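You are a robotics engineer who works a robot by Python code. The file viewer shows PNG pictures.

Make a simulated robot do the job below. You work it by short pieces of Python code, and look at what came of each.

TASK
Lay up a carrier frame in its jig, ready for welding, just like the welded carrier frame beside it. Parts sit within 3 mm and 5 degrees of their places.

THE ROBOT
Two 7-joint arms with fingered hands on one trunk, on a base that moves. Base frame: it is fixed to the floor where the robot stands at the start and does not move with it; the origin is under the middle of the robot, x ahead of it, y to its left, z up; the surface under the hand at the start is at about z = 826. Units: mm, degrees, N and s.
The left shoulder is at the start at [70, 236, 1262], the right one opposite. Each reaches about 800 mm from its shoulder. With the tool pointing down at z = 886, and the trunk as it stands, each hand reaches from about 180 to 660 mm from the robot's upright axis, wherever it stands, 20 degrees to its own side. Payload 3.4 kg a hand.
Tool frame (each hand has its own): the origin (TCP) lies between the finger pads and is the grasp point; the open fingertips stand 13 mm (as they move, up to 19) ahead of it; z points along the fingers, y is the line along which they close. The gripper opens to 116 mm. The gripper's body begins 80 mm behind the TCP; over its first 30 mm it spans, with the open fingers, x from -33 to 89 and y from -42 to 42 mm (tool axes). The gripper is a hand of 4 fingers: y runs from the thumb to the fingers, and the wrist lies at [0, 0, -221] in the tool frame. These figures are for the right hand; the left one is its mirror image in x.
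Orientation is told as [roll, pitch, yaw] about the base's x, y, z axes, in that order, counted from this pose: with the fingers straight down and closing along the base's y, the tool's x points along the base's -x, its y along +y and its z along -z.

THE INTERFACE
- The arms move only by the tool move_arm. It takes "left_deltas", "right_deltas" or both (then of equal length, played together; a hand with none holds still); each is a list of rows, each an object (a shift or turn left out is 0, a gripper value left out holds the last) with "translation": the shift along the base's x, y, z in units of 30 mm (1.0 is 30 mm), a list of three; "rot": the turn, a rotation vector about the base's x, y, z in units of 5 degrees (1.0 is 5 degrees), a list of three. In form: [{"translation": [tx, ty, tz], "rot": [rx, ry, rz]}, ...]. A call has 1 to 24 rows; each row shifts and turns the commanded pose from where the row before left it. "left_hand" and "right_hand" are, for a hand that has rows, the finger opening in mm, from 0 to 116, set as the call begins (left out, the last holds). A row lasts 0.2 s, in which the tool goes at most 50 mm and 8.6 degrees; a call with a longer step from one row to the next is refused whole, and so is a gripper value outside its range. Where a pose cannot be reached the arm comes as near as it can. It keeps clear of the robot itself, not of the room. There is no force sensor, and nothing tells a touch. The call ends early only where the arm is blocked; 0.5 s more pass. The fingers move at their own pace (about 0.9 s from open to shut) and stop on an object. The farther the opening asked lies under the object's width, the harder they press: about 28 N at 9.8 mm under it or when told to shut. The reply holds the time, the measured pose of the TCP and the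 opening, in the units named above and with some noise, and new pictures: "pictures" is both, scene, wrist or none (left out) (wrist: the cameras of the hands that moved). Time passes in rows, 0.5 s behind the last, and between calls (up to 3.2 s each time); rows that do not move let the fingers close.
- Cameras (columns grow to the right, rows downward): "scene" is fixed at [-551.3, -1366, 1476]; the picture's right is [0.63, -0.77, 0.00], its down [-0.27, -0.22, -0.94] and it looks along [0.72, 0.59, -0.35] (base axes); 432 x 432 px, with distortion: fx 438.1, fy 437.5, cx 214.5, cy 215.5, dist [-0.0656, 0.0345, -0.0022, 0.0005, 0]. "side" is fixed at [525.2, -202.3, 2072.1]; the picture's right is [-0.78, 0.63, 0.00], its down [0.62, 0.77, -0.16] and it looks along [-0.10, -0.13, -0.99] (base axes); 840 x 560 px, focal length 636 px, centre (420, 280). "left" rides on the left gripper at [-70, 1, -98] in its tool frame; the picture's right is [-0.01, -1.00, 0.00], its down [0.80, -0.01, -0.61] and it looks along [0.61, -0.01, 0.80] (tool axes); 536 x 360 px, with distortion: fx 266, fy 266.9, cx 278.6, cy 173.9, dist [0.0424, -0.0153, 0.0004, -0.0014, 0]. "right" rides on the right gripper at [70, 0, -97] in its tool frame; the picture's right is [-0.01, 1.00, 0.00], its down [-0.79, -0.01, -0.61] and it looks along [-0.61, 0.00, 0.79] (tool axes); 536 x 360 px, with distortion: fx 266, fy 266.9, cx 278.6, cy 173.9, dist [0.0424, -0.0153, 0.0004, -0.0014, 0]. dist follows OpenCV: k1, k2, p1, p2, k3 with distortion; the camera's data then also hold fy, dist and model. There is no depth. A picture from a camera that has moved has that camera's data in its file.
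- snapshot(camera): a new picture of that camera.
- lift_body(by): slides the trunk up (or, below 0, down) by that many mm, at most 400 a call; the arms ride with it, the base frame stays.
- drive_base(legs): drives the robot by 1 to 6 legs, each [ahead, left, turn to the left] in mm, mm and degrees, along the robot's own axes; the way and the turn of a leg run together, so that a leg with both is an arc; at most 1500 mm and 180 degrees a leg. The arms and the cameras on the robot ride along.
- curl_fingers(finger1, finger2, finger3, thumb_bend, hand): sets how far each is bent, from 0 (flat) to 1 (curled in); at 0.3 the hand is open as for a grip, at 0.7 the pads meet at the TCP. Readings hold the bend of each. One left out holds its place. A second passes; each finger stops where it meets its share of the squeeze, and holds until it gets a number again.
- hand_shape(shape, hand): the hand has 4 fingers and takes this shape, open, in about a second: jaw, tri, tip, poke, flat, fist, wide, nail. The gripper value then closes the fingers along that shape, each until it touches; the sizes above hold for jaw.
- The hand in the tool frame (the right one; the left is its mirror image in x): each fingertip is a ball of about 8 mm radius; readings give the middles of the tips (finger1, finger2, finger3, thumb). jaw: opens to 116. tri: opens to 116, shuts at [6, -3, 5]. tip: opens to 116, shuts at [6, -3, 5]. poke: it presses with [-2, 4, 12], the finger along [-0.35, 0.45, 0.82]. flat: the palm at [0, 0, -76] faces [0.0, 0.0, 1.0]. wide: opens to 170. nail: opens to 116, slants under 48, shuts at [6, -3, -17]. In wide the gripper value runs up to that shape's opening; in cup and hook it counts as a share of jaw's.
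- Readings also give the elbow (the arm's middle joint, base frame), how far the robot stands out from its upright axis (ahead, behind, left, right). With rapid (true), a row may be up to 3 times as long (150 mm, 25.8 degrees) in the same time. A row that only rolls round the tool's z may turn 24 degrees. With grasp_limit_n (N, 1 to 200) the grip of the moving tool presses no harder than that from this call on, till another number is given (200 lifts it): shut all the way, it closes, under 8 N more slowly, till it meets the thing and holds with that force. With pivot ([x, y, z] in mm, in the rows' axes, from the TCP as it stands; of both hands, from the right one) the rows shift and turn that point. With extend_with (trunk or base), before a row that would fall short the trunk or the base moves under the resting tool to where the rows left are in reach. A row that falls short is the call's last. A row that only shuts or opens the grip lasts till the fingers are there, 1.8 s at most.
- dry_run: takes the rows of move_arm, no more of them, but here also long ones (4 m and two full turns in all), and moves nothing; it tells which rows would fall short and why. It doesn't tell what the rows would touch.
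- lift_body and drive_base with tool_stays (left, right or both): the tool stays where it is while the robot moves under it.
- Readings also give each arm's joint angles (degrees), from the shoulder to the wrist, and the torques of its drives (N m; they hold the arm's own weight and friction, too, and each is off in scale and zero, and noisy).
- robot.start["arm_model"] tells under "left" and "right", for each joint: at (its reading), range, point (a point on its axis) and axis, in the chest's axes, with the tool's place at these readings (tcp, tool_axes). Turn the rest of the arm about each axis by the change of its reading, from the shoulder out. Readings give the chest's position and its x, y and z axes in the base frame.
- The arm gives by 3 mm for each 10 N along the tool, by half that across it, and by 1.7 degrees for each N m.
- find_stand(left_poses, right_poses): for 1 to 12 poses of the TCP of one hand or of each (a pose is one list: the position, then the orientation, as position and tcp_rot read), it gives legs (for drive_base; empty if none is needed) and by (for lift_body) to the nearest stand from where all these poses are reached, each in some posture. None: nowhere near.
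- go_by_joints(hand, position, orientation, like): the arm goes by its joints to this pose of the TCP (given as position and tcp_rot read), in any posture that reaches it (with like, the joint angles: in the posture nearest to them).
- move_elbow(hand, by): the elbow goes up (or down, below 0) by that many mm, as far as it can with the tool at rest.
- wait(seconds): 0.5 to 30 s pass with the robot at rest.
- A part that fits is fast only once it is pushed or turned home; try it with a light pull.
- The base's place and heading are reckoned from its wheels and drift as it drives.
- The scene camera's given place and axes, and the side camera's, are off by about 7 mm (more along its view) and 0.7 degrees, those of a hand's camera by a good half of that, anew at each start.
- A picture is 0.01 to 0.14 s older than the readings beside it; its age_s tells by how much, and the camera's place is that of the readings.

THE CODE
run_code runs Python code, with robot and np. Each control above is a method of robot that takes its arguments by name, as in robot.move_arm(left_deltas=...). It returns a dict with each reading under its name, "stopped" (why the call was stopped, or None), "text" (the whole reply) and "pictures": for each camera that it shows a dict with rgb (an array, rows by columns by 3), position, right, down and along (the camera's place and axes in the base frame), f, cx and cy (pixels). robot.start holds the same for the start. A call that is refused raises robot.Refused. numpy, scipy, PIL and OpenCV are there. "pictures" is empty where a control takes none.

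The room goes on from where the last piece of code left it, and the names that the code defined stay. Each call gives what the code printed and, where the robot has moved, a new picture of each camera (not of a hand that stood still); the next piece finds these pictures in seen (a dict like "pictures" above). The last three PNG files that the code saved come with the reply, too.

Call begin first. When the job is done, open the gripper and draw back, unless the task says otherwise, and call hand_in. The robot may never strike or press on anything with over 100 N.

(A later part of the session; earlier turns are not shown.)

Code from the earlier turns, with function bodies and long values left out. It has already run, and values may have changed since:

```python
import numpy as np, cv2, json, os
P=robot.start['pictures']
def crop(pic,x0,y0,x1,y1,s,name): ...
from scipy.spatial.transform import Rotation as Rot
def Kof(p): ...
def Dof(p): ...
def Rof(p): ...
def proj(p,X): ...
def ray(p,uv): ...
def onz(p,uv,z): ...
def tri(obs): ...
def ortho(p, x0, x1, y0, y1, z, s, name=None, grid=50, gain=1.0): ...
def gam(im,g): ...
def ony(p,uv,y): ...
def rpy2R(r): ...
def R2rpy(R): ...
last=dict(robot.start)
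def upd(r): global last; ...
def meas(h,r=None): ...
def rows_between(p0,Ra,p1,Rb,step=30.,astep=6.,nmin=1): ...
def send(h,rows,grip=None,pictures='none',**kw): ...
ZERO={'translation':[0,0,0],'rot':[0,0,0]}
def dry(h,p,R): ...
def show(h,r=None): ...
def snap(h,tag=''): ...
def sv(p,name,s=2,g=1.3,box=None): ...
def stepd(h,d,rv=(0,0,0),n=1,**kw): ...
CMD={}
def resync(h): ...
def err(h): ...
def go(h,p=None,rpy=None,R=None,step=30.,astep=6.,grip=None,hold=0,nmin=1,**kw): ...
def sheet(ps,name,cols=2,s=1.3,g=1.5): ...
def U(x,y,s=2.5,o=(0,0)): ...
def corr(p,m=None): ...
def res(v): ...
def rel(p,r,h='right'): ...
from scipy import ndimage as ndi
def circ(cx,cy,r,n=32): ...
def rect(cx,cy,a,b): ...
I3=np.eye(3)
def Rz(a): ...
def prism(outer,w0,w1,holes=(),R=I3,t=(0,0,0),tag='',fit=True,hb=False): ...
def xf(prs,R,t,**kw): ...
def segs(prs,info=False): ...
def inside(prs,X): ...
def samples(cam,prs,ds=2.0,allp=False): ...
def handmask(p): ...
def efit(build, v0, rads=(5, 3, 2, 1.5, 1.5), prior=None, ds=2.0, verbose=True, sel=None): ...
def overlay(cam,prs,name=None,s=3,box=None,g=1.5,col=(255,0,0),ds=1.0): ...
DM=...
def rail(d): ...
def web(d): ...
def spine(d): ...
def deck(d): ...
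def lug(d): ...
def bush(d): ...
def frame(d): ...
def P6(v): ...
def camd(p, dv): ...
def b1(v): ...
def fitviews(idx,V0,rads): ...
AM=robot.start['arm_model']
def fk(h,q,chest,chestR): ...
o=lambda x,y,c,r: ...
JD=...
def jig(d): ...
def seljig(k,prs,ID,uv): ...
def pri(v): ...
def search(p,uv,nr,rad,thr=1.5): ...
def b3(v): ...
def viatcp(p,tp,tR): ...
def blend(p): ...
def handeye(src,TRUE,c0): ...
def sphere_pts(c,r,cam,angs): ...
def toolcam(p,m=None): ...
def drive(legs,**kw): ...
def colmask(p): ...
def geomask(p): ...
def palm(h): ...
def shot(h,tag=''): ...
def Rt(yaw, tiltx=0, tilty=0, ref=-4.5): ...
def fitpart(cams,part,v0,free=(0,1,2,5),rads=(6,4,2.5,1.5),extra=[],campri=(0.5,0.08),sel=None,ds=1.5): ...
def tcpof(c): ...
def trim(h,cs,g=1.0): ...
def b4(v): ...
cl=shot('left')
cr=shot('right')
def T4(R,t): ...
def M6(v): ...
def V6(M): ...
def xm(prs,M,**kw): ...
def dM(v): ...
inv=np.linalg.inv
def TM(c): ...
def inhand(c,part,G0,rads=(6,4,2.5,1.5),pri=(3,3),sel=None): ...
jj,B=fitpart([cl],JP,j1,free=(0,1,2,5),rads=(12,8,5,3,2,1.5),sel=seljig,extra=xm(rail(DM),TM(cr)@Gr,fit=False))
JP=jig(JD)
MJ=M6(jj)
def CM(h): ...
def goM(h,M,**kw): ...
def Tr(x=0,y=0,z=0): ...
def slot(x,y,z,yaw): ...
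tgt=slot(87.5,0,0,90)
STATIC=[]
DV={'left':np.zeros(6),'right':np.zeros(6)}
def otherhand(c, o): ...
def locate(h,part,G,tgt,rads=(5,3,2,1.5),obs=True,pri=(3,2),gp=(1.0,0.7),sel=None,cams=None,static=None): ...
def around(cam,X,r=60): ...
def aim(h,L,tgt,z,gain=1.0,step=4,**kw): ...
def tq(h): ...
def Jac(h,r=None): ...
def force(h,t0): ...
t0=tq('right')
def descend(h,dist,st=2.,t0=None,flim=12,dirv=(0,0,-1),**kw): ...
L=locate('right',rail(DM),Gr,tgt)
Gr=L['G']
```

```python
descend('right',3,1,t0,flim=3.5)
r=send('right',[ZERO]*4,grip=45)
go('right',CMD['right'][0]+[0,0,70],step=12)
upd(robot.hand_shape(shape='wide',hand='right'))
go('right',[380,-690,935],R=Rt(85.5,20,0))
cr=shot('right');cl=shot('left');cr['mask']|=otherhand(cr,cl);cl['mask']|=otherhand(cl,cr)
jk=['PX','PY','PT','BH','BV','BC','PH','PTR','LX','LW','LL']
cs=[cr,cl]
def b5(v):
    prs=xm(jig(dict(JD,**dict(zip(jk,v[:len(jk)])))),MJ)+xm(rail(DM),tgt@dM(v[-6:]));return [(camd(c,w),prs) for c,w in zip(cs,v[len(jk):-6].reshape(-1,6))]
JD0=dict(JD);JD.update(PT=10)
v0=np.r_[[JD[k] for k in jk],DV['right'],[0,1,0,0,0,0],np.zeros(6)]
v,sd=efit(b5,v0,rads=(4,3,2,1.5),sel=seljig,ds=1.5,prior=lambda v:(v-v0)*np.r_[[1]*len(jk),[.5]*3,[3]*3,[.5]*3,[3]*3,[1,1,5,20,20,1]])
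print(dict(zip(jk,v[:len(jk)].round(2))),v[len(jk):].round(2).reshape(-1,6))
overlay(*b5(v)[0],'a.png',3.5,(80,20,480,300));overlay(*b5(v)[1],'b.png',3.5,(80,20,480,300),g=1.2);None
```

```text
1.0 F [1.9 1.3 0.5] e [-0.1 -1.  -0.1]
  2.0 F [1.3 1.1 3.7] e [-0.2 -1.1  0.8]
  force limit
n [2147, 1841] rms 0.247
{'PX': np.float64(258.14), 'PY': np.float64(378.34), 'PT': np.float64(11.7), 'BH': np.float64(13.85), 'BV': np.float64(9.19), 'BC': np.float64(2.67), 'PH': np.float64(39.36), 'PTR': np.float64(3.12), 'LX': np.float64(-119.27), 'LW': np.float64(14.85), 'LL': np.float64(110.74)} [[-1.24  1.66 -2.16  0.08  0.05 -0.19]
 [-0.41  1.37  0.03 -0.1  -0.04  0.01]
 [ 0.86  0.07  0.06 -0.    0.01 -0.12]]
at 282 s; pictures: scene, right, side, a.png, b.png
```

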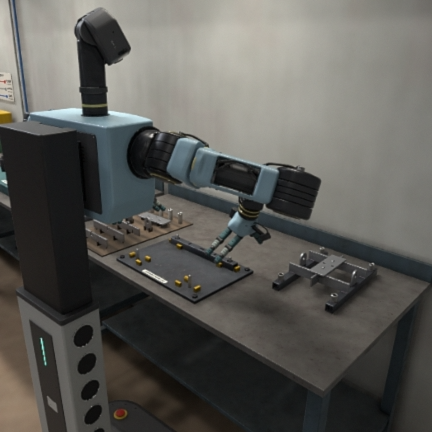

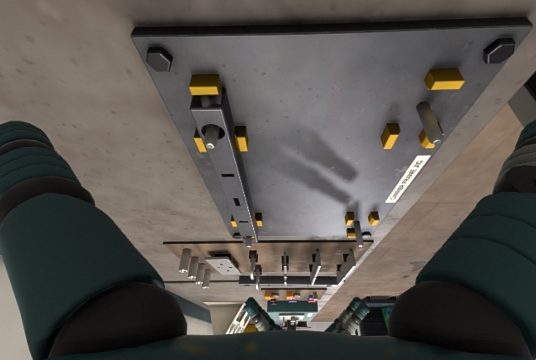

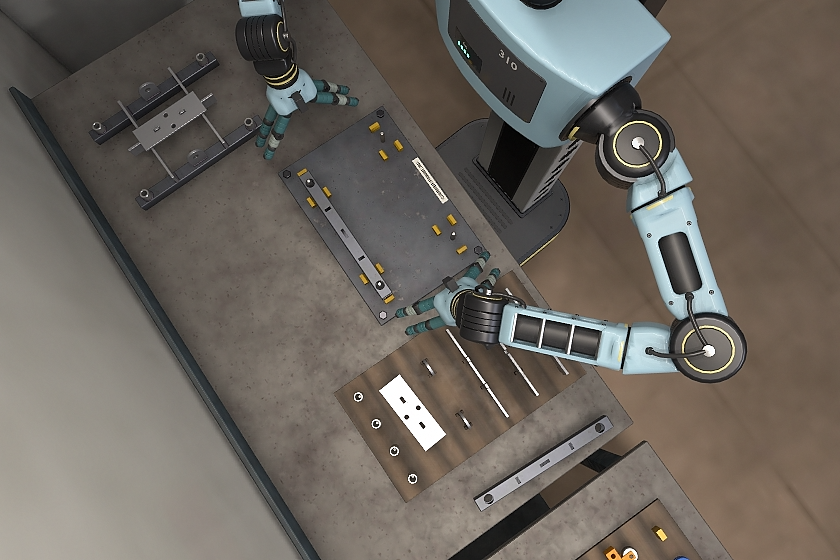

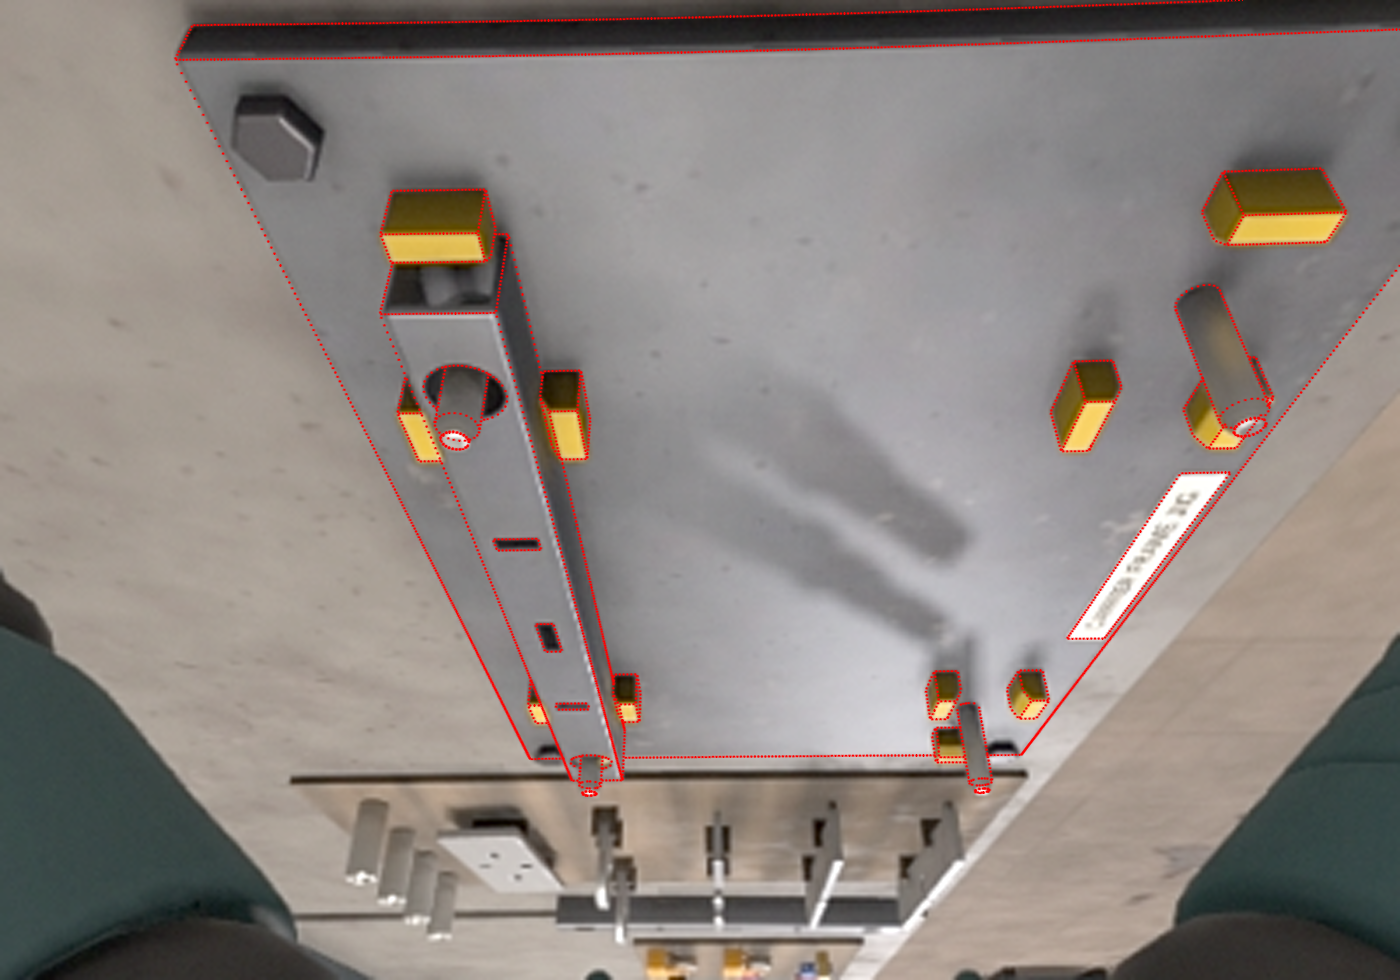

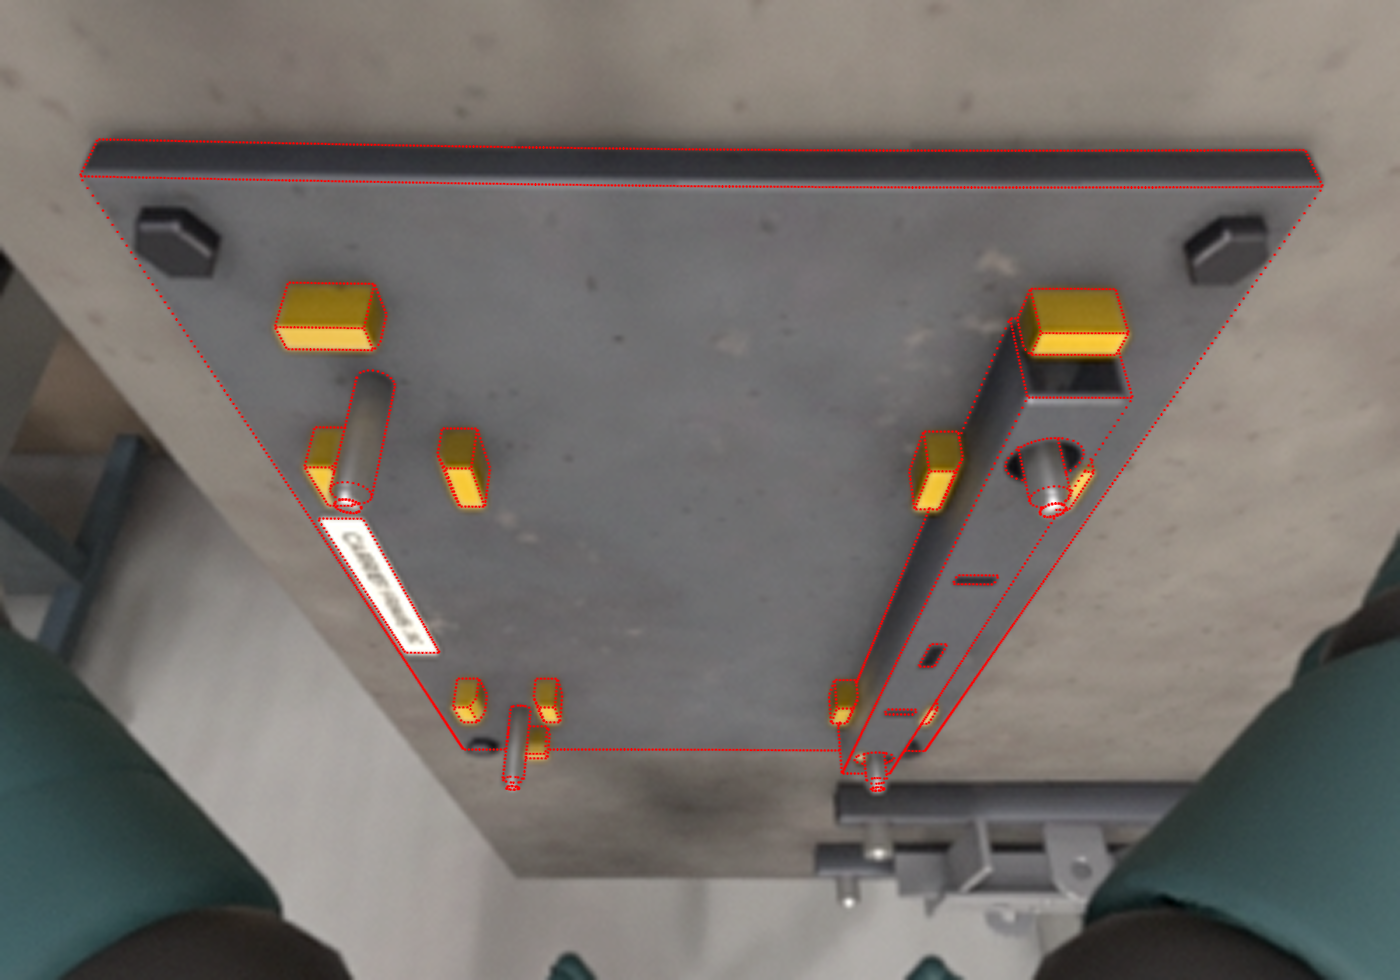

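```python
JD.update(zip(jk,v[:len(jk)]));JD['PT']=11.8;JP=jig(JD);DV['right']=v[len(jk):len(jk)+6].copy();DV['left']=v[len(jk)+6:len(jk)+12].copy()
PLACED={'railF':(rail(DM),tgt@dM(np.array([.5,.07,0,0,0,-.08])))}
def restatic():
    global STATIC;STATIC=sum([xm(p,M) for p,M in PLACED.values()],[])
restatic()
print(onz(P['side'],[[600,428],[488,498]],846))
go('left',[420,-100,1010],R=Rt(40))
upd(robot.hand_shape(shape='jaw',hand='left'))
go('left',[470,65,975],[0,-12,-7]);c1=shot('left');show('left')
go('left',[455,72,915],[0,0,-7]);c2=shot('left');show('left')
ra,B=fitpart([c1,c2],rail(DM),[435,74,820,0,0,-7],rads=(15,10,6,3,2,1.5))
overlay(*B[0],'a.png',2.5,g=1.2);overlay(*B[1],'b.png',2.5,g=1.2);None
```

```text
[[313.43970289  74.19555099 846.        ]
 [558.41559457  37.63000187 846.        ]]
left [471.5, 66.2, 972.5] [-0.1, -12.0, -6.7] grip 115.3 q [75.9, 88.8, -88.3, 85.6, -87.0, 65.8, -100.9] elb [129.5, 25.1, 1254.0] chest [29.1, -485.2, 1263.6]
left [457.7, 71.6, 914.5] [0.0, -0.2, -6.6] grip 115.3 q [71.4, 78.9, -90.9, 73.7, -88.1, 70.2, -102.4] elb [170.8, 13.7, 1238.4] chest [29.3, -485.2, 1263.6]
n [518, 606] rms 0.224
pose [425.62  77.21 819.59   0.     0.    -7.58] sd [0.34 0.35 0.39 0.05]
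at 290 s; pictures: scene, left, side, a.png, b.png
```

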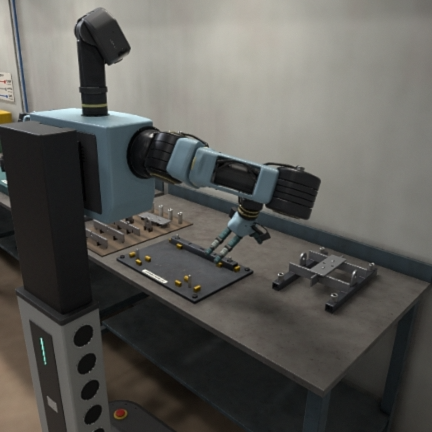

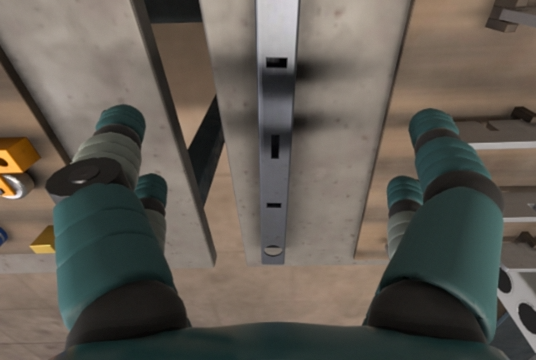

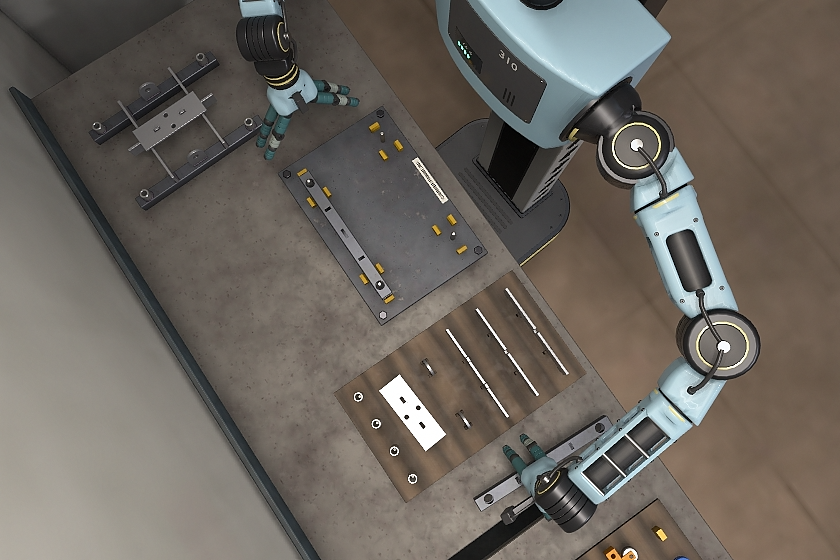

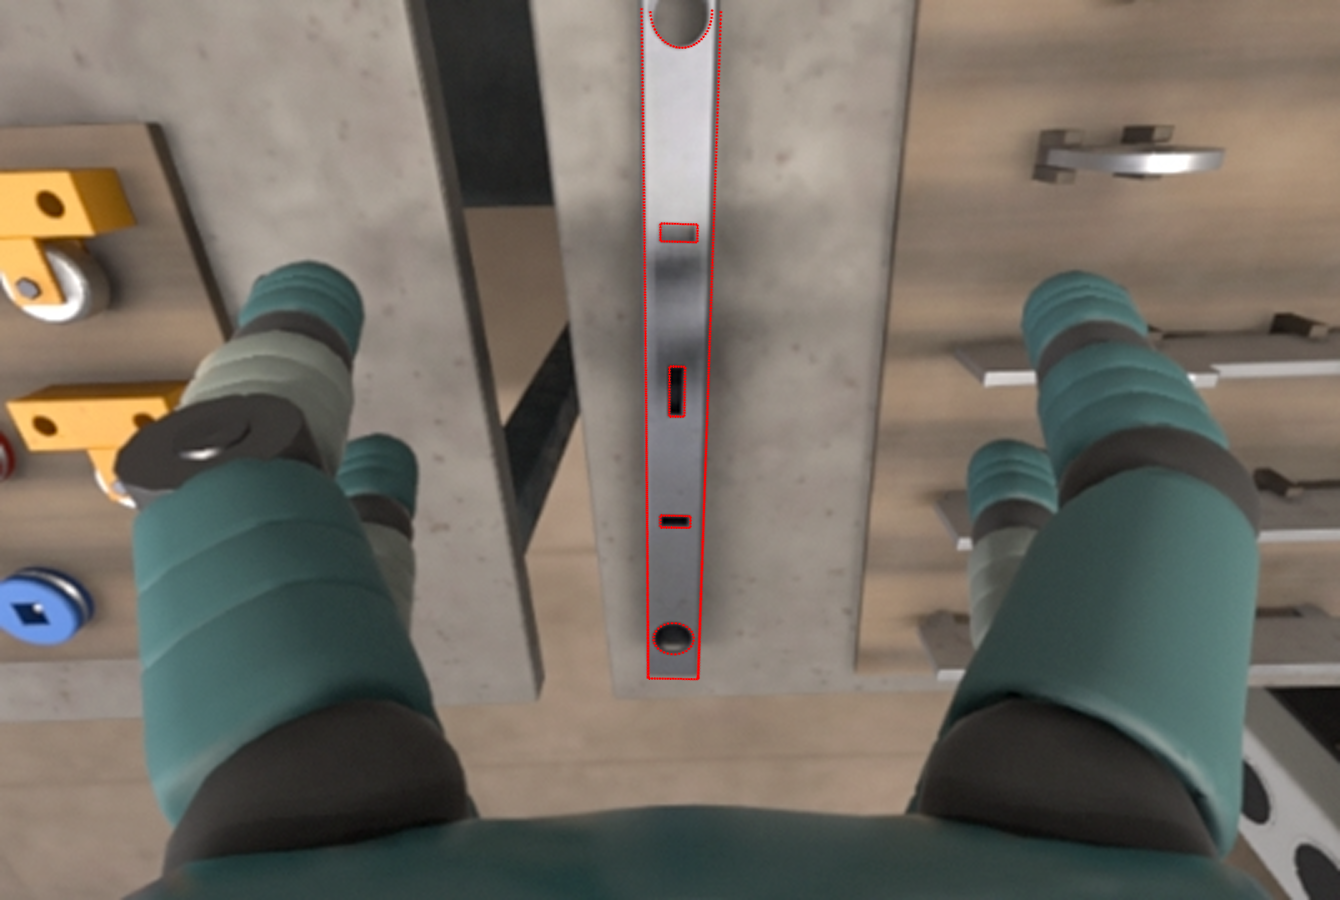

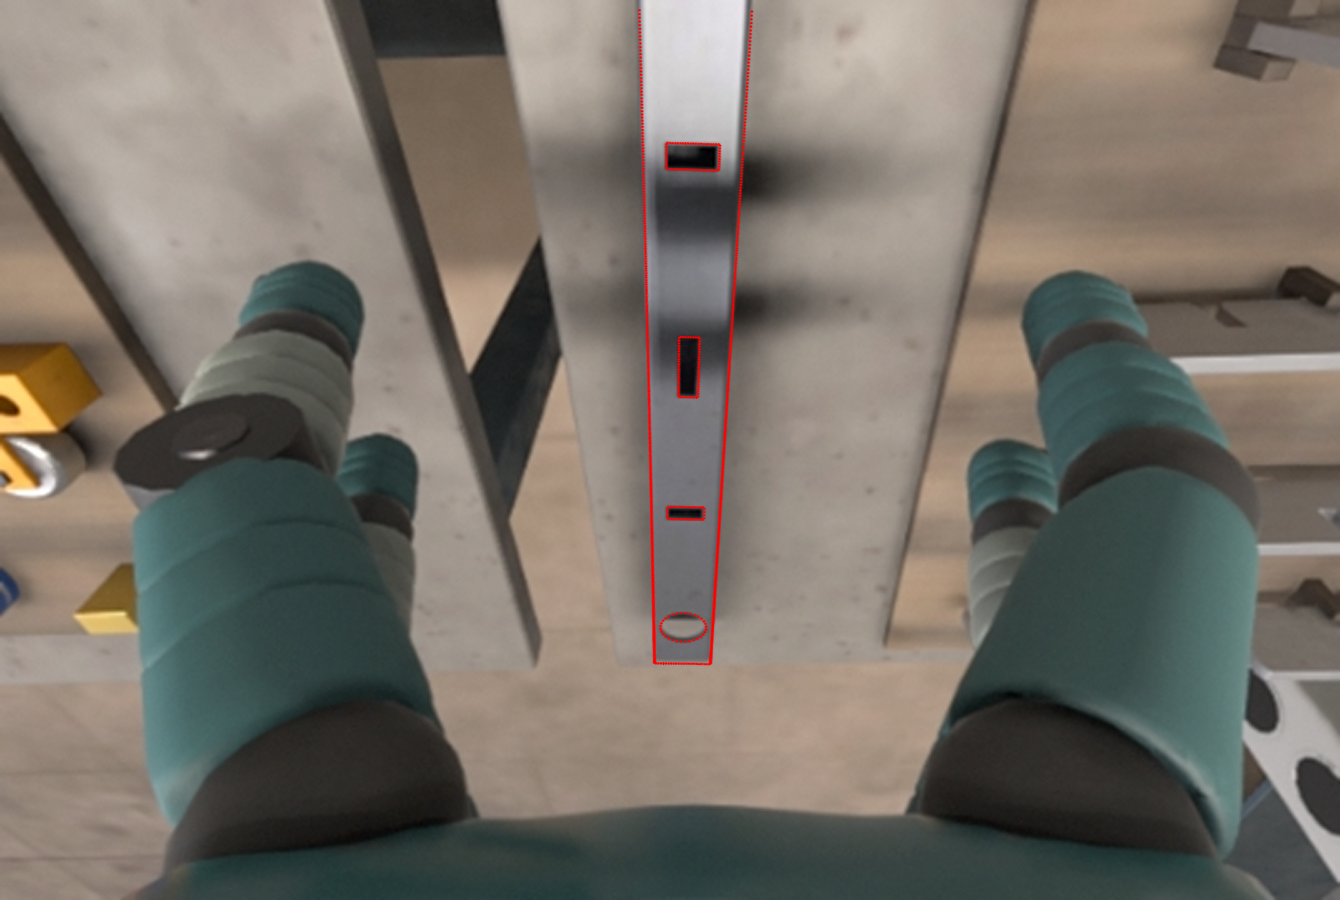

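```python
trim('left',[B[0][0],B[1][0]])
Rg=rpy2R([0,0,ra[5]]);pg=np.array([ra[0],ra[1],ra[2]+18.5])
go('left',pg+[0,0,40],R=Rg,grip=44,hold=3,step=15)
go('left',pg,step=8);c3=shot('left');print(err('left'))
Gl=inhand(c3,rail(DM),inv(TM(c3))@M6(ra))
assert np.linalg.norm(Gl[:2,3])<3
r=send('left',[ZERO]*5,grip=0);print(r['left_grip_width'],r['left_fingertips'],err('left'))
go('left',pg+[0,0,25],step=5);c4=shot('left');Gl=inhand(c4,rail(DM),Gl)
go('left',pg+[0,0,140],step=15)
tgt=slot(-87.5,0,0,90)
print(dry('left',(Tr(z=100)@tgt)[:3,3],Rt(85.7))[:200])
overlay(toolcam(c4['raw']),xm(rail(DM),Gl),'a.png',2.5,g=1.2);None
```

```text
trim left [ 2.36  0.18 -0.87] [-0.01 -0.08  0.33]
(array([-2.92451489,  0.58507883, -0.98767746]), array([ 0.       ,  0.       , -0.1156096]))
n [931] rms 0.237
in hand [-2.3100e+00 -9.9000e-01  1.8420e+01  1.7923e+02 -2.0000e-02  1.7987e+02] d [-0.01 -0.89 -0.51 -0.78  0.07 -0.02] sd [0.06 0.29 0.11 0.71 0.06 0.02]
20.3 [[-19.0, 17.6, 4.1], [19.4, 17.5, 3.9], [19.3, -16.9, 4.5], [-19.0, -16.1, 4.2]] (array([-2.52451489,  0.28507883, -1.28767746]), array([ 0.       ,  0.       , -0.1156096]))
n [772] rms 0.228
in hand [ -1.9   -1.69  18.54 175.34  -0.51 179.5 ] d [-0.41 -0.7  -0.13 -3.89  0.47  0.4 ] sd [0.07 0.31 0.15 0.77 0.08 0.02]
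every row is in reach
left fingertips at the last pose, as now bent (base frame): [[258.0, -471.0, 926.0], [256.0, -509.0, 926.0], [290.0, -512.0, 926.0], [292.0, -474.0, 926.0]]
at 302 s; pictures: scene, left, side, a.png
```

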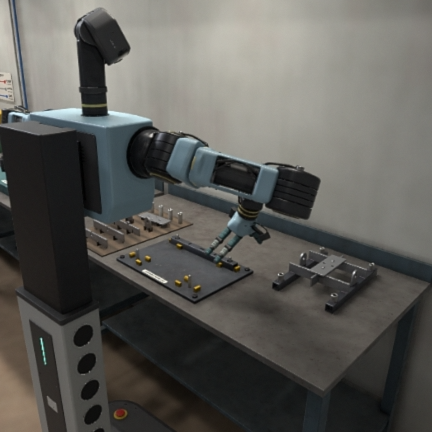

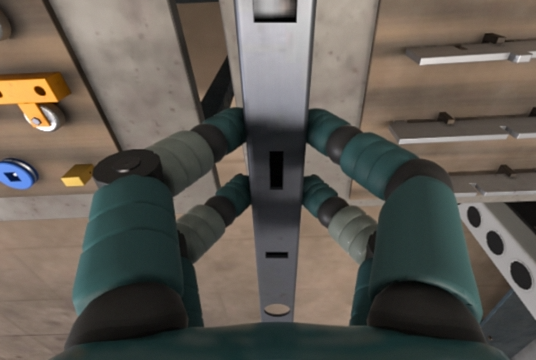

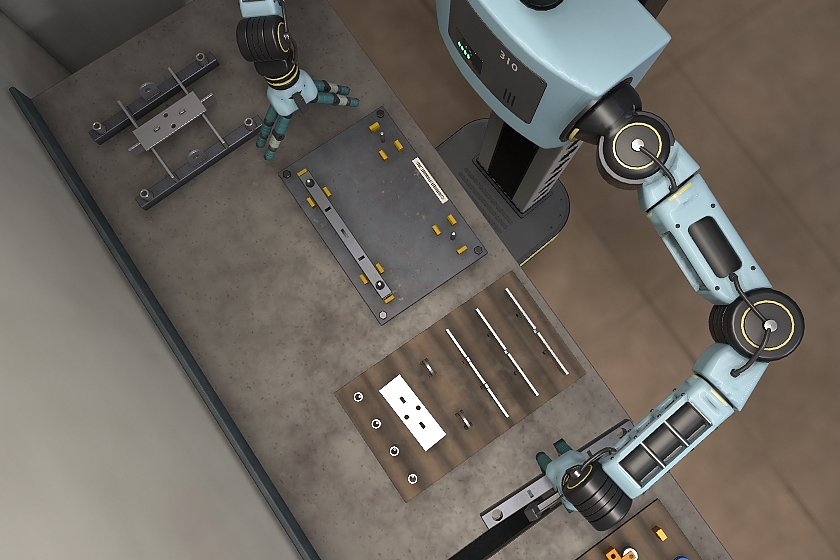

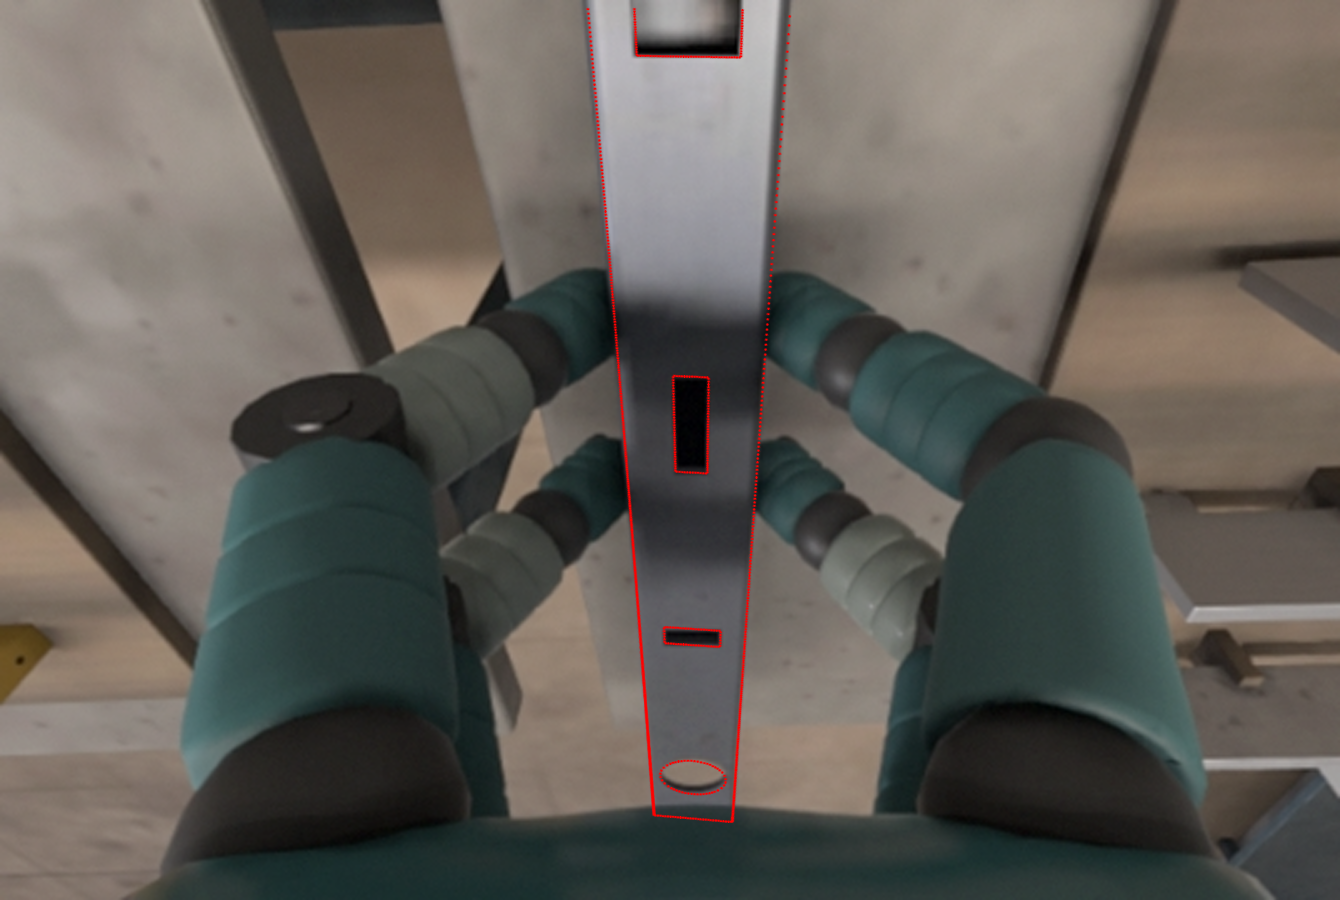

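```python
go('right',[350,-725,930],R=Rt(85.5,20,0))
go('left',[380,-200,980],R=Rt(85.7),step=25,astep=5)
go('left',[285,-440,950],step=20)
c4=shot('left');Gl=inhand(c4,rail(DM),Gl)
goM('left',Tr(z=52)@tgt@inv(Gl),step=12);show('left')
L=locate('left',rail(DM),Gl,tgt,rads=(7,5,3,2,1.5));Gl=L['G']
overlay(*L['B'][0],'a.png',2.5,g=1.2);overlay(*L['B'][1],'b.png',3.5,(80,20,480,300));None
```

```text
n [780] rms 0.183
in hand [-2.6500e+00 -7.4000e-01  1.7840e+01  1.7846e+02 -6.0000e-02  1.7973e+02] d [ 0.75  0.89  0.78  3.13 -0.44 -0.26] sd [0.05 0.25 0.1  0.62 0.06 0.01]
left [273.3, -496.0, 903.6] [1.5, 0.0, 85.6] grip 20.1 q [63.7, 16.7, -98.4, 121.1, -118.4, 89.5, 101.6] elb [335.7, -196.7, 1139.8] chest [29.3, -488.5, 1263.2]
n [829, 1874] rms 0.238
part - target (jig axes) [-2.5   0.14 52.85 -0.67 -0.38  0.16] | dG [-0.18 -0.32 -0.37 -0.12  0.33 -0.14] | cams [[-2.4, 1.6, -1.1, -0.2, -0.1, 0.2], [-1.5, 2.3, -1.7, 0.1, 0.1, -0.2]]
at 315 s; pictures: scene, right, left, side, a.png, b.png
```

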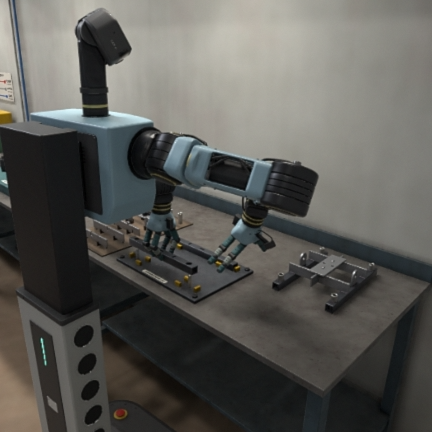

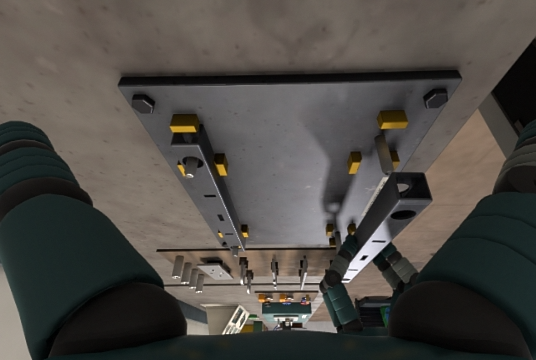

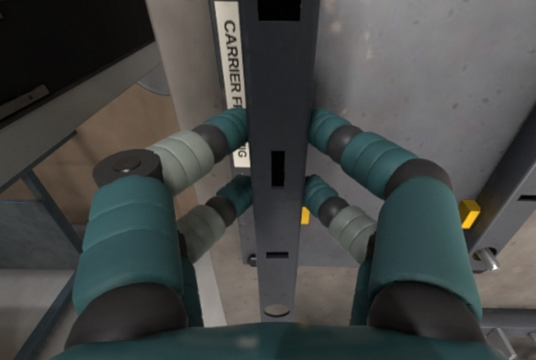

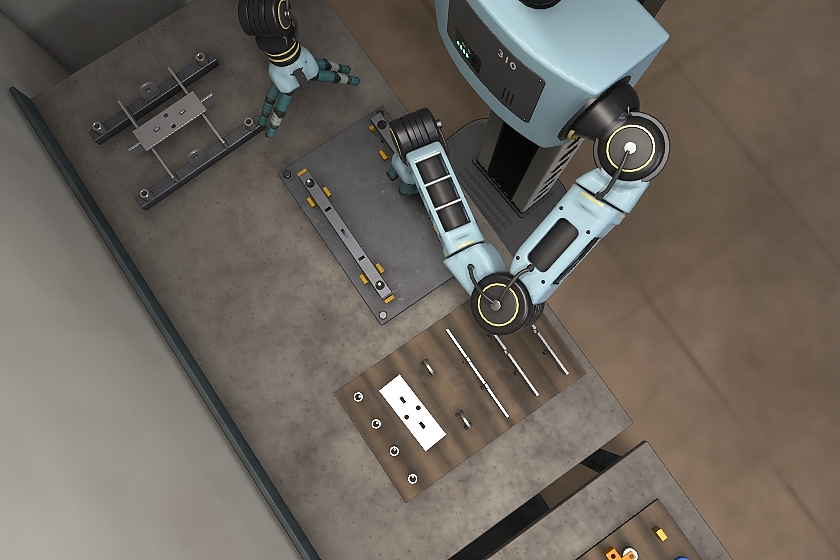

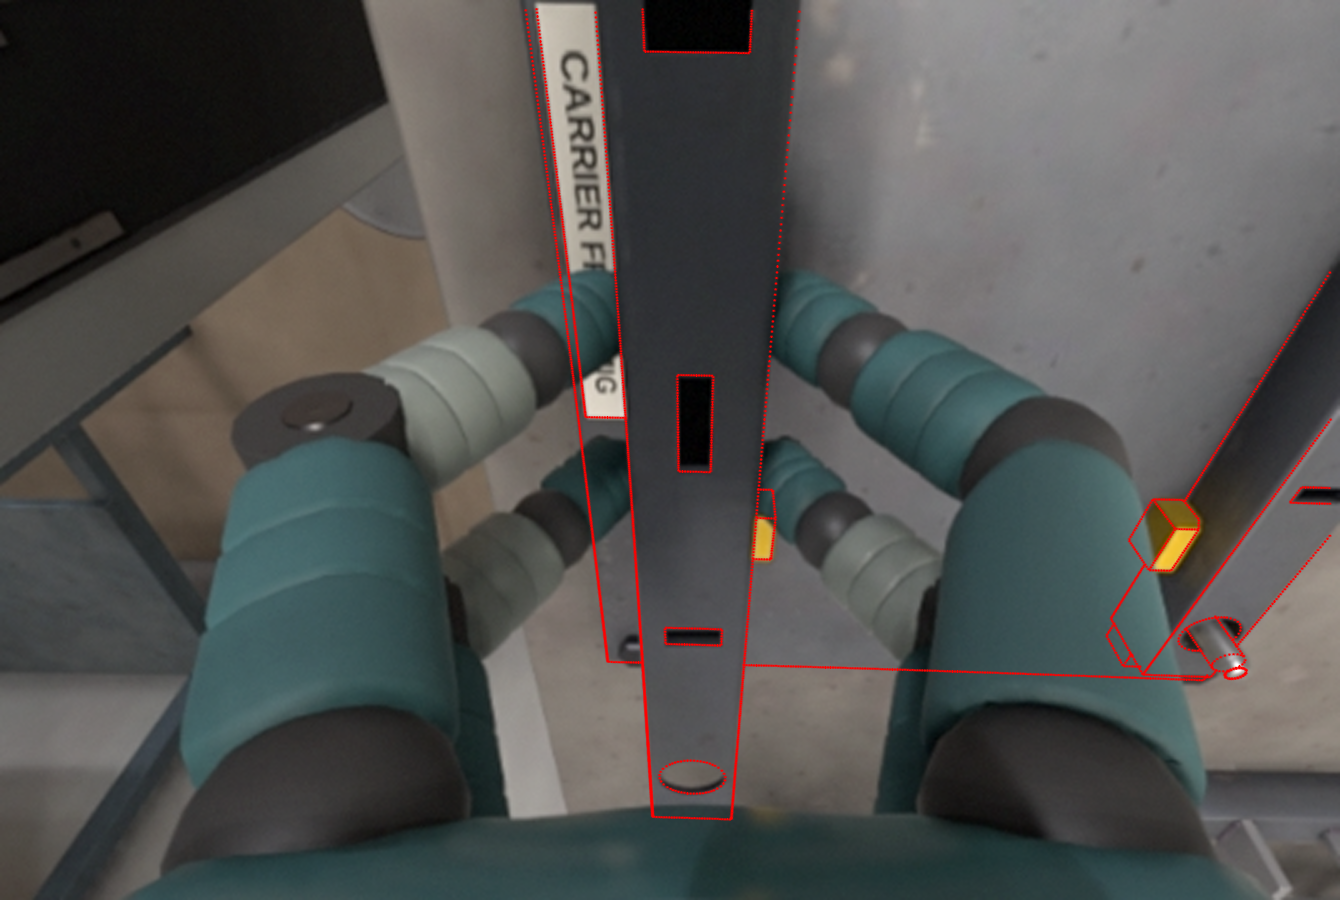

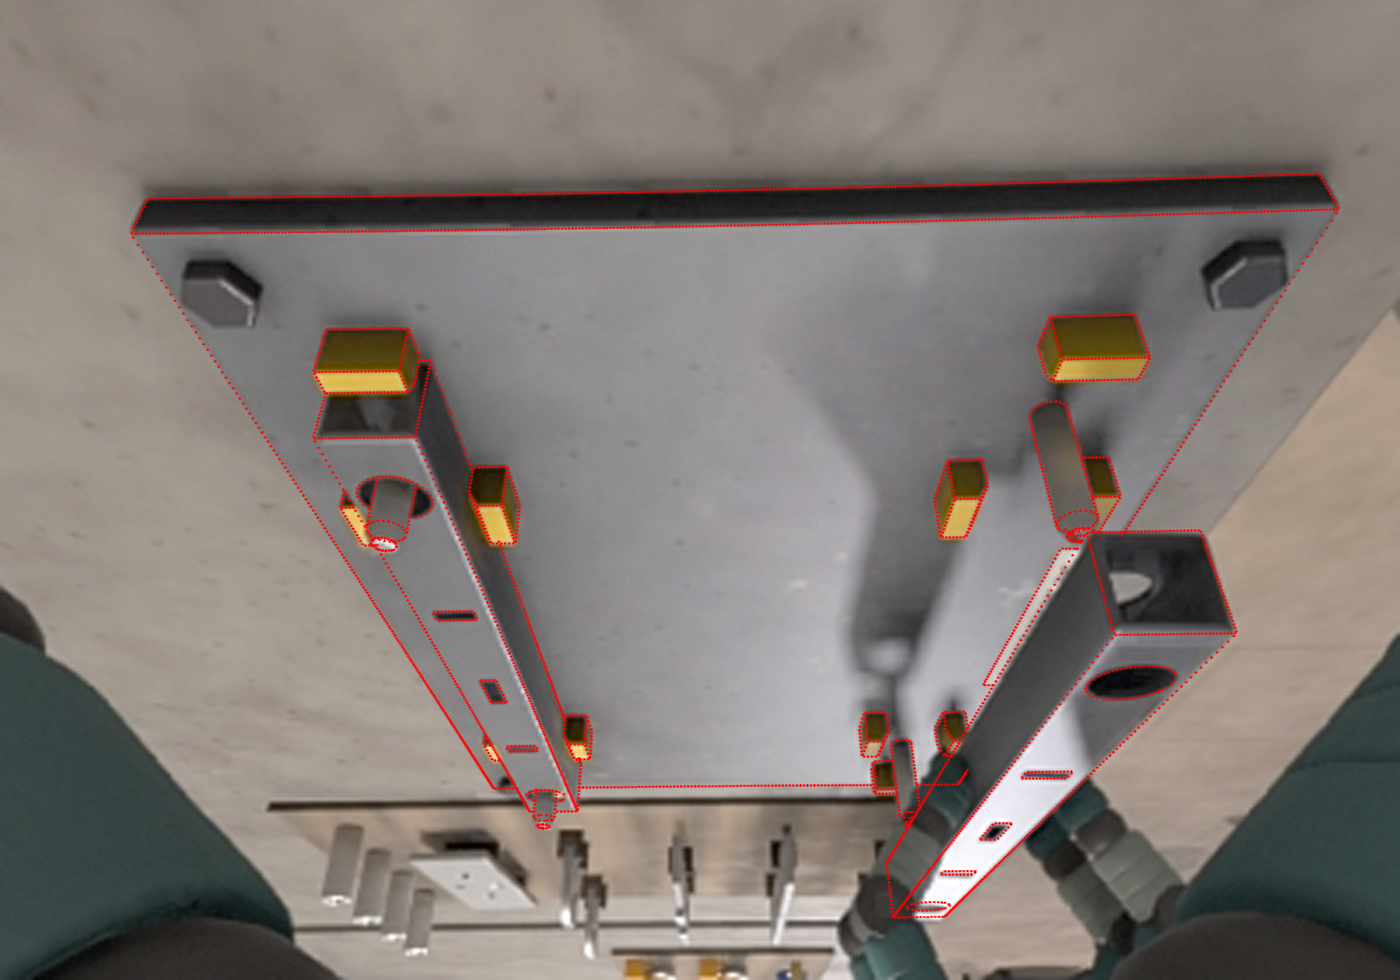

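```python
aim('left',L,tgt,43);L=locate('left',rail(DM),Gl,tgt);Gl=L['G']
assert np.abs(L['e'][:2]).max()<2
aim('left',L,tgt,41);t0=tq('left');d=descend('left',24,6,t0,flim=5)
L=locate('left',rail(DM),Gl,tgt);Gl=L['G']
assert d==24 and np.abs(L['e'][:2]).max()<2
aim('left',L,tgt,15);t0=tq('left');d=descend('left',18,2,t0,flim=4)
L=locate('left',rail(DM),Gl,tgt);Gl=L['G']
overlay(*L['B'][1],'b.png',3.5,(80,20,480,300));None
```

```text
n [889, 1744] rms 0.242
part - target (jig axes) [ 9.800e-01 -5.500e-01  4.232e+01  4.000e-01  4.000e-02 -5.700e-01] | dG [ 0.   -0.04  0.17 -0.06 -0.04 -0.02] | cams [[-1.8, 2.1, -0.9, -0.2, -0.2, -0.0], [-1.4, 2.2, -1.8, 0.1, 0.1, -0.2]]
  6.0 F [-0.1 -0.2  0.4] e [-0.4 -0.9  1.1]
  12.0 F [-0.  -0.   0.6] e [-1.1 -2.5 -0.1]
  18.0 F [-0.2 -0.3 -0. ] e [-1.6 -1.3  1.3]
  24.0 F [-0.2 -0.1  0.3] e [-1.8 -0.9 -0.6]
n [904, 1657] rms 0.241
part - target (jig axes) [-0.97  0.18 16.71 -0.33  0.57 -0.12] | dG [ 0.03  0.19  0.09  0.43  0.11 -0.02] | cams [[-1.5, 1.9, -0.6, -0.2, -0.2, -0.1], [-1.4, 2.2, -1.9, 0.1, 0.1, -0.2]]
  2.0 F [-0.1  0.3  0.6] e [ 0.2 -1.7  0.6]
  4.0 F [-0.5  0.4  0.9] e [-0.3 -0.1 -0.5]
  6.0 F [-0.1  0.5  0.8] e [-1.2 -1.2  0.2]
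  8.0 F [-0.4  0.2  0.5] e [-1.1 -1.6  0.3]
  10.0 F [-0.3 -0.2  0.4] e [-1.2 -2.   0.4]
  12.0 F [-0.2  0.6  0.3] e [ 0.1 -0.8  0.5]
  14.0 F [-0.3  0.6  1.7] e [-1.6 -1.   1. ]
  16.0 F [-0.7  0.9  5.3] e [-1.3 -1.2  2.5]
  force limit
n [902, 1719] rms 0.239
part - target (jig axes) [ 0.45  0.52  0.89 -0.02  0.3  -0.04] | dG [ 0.06  0.44  0.37  0.51  0.11 -0.24] | cams [[-0.8, 2.1, -0.8, -0.1, -0.1, -0.1], [-1.3, 2.1, -1.9, 0.1, 0.1, -0.1]]
at 328 s; pictures: scene, left, side, b.png
```

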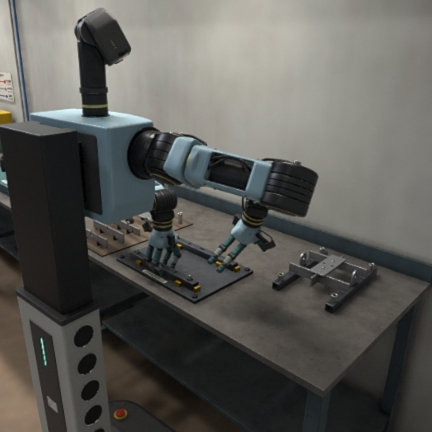

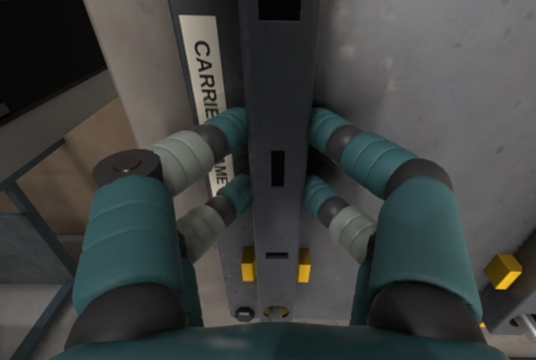

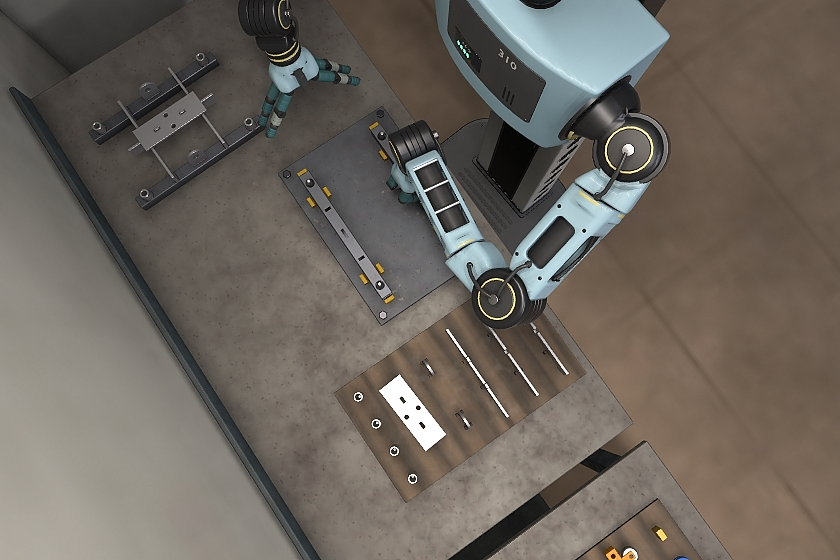

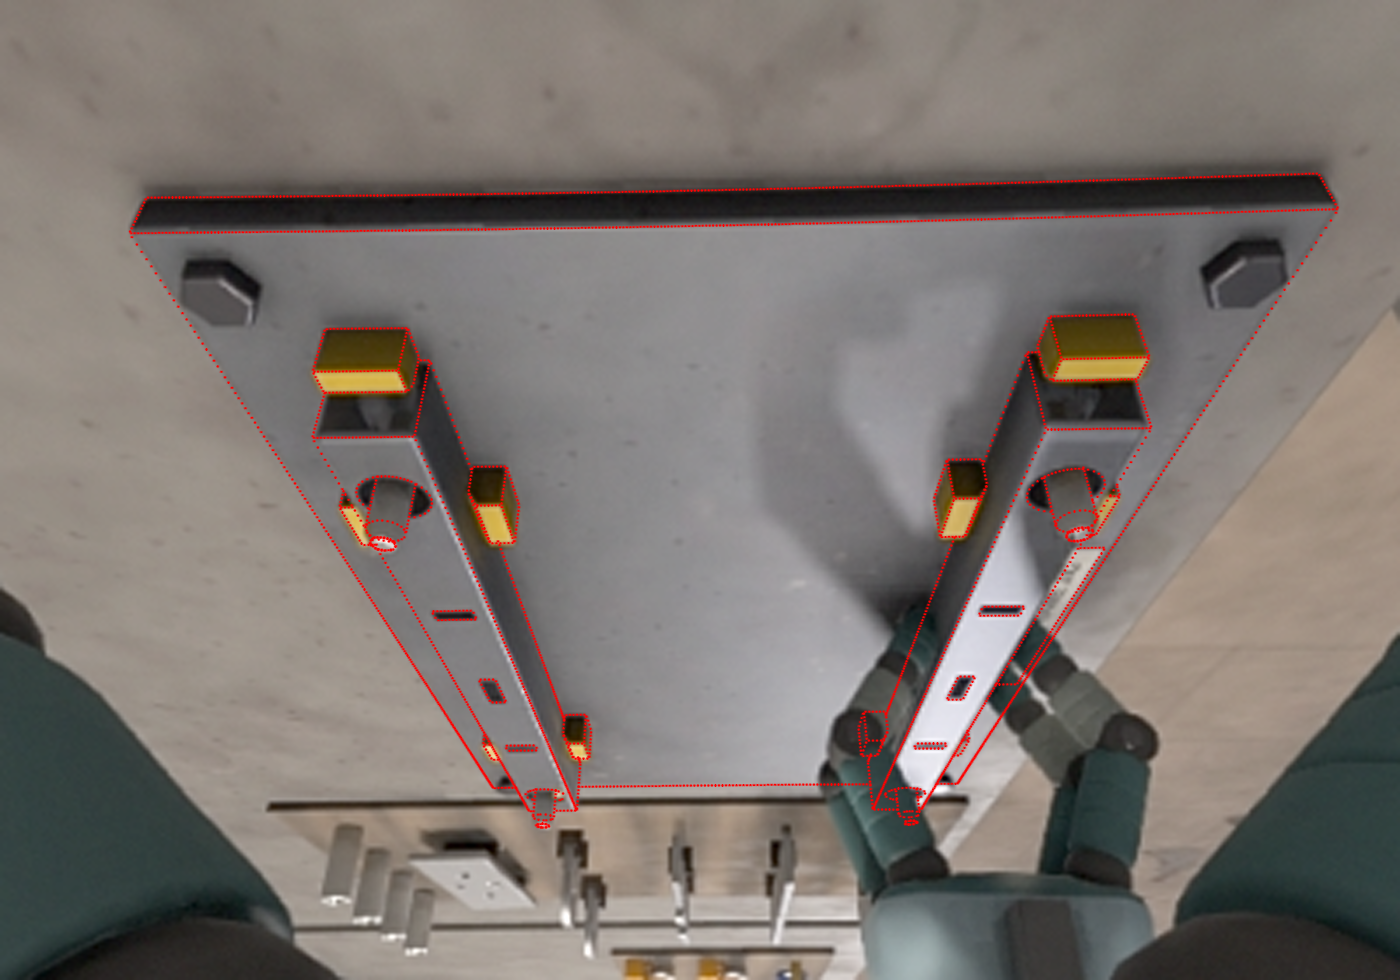

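```python
r=send('left',[ZERO]*4,grip=45)
go('left',CMD['left'][0]+[0,0,70],step=12)
upd(robot.hand_shape(shape='wide',hand='left'))
go('left',[375,-470,975],R=Rt(85.7,20,0));c1=shot('left')
cr=shot('right');cr['mask']|=otherhand(cr,c1);c1['mask']|=otherhand(c1,cr)
PLACED['railN']=(rail(DM),tgt)
def refit(cams,names,free=(0,1,2,5),rads=(3,2,1.5),store=True,pw=None):
    free=list(free);n=len(free)*len(names)
    def Ms(v):
        out={k:M for k,(p,M) in PLACED.items()}
        for k,w in zip(names,v[:n].reshape(len(names),-1)): d=np.zeros(6);d[free]=w;out[k]=out[k]@dM(d)
        return out
    J=xm(JP,MJ)
    def b(v):
        M=Ms(v);prs=J+sum([xm(PLACED[k][0],M[k]) for k in PLACED],[]);return [(camd(c,d),prs) for c,d in zip(cams,v[n:].reshape(-1,6))]
    v0=np.r_[np.zeros(n),np.concatenate([DV[c['hand']] for c in cams])]
    W=np.r_[np.full(n,.4),np.tile(np.r_[[1/1.2]*3,[1/.15]*3],len(cams))]*.8
    v,sd=efit(b,v0,rads=rads,prior=lambda v:(v-v0)*W,sel=seljig,ds=1.5);M=Ms(v);B=b(v)
    for k in names:
        print(k,V6(inv(MJ)@M[k]).round(2))
    if store:
        for k in names: PLACED[k]=(PLACED[k][0],M[k])
        restatic()
    print('cams',v[n:].round(1).reshape(-1,6).tolist())
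    return B
B=refit([c1,cr],['railF','railN']);overlay(*B[0],'a.png',2.5,g=1.2)
BD=[]
for p,o in [([400,-150,970],[0,-20,-4.5]),([560,-150,960],[0,-30,-4.5]),([520,-110,930],[0,0,-4.5])]:
    t=dry('left',p,rpy2R(o));print(t[:200].split('\n')[0])
    go('left',p,o);BD.append(shot('left','board'));show('left')
sv(BD[0],'b.png',2.5,1.2);sv(BD[1],'c.png',2.5,1.2)
```

```text
n [2358, 2035] rms 0.225
railF [ 8.735e+01  5.600e-01 -2.000e-02  0.000e+00  0.000e+00  8.991e+01]
railN [-8.766e+01  8.000e-02  2.000e-01  0.000e+00  0.000e+00  9.002e+01]
cams [[-1.2, 1.0, -0.4, -0.0, -0.1, -0.2], [-1.7, 2.4, -1.7, 0.1, 0.1, -0.2]]
every row is in reach
left [400.3, -151.5, 970.6] [0.0, -20.3, -4.9] grip 169.1 q [99.8, 99.2, -119.8, 137.5, -119.5, 61.6, -49.8] elb [78.1, 23.9, 1251.3] chest [29.2, -486.9, 1267.8]
every row is in reach
left [560.8, -152.2, 959.1] [0.3, -29.8, -5.2] grip 169.1 q [95.1, 71.7, -117.2, 108.2, -118.1, 44.6, -45.3] elb [206.8, 2.0, 1267.8] chest [30.2, -486.4, 1271.3]
every row is in reach
left [520.4, -112.5, 931.0] [-0.3, -0.1, -4.7] grip 169.1 q [94.6, 62.0, -115.6, 87.7, -86.7, 68.4, -70.2] elb [246.9, -21.4, 1263.2] chest [29.0, -485.7, 1264.3]
at 344 s; pictures: scene, left, side, a.png, b.png, c.png
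```

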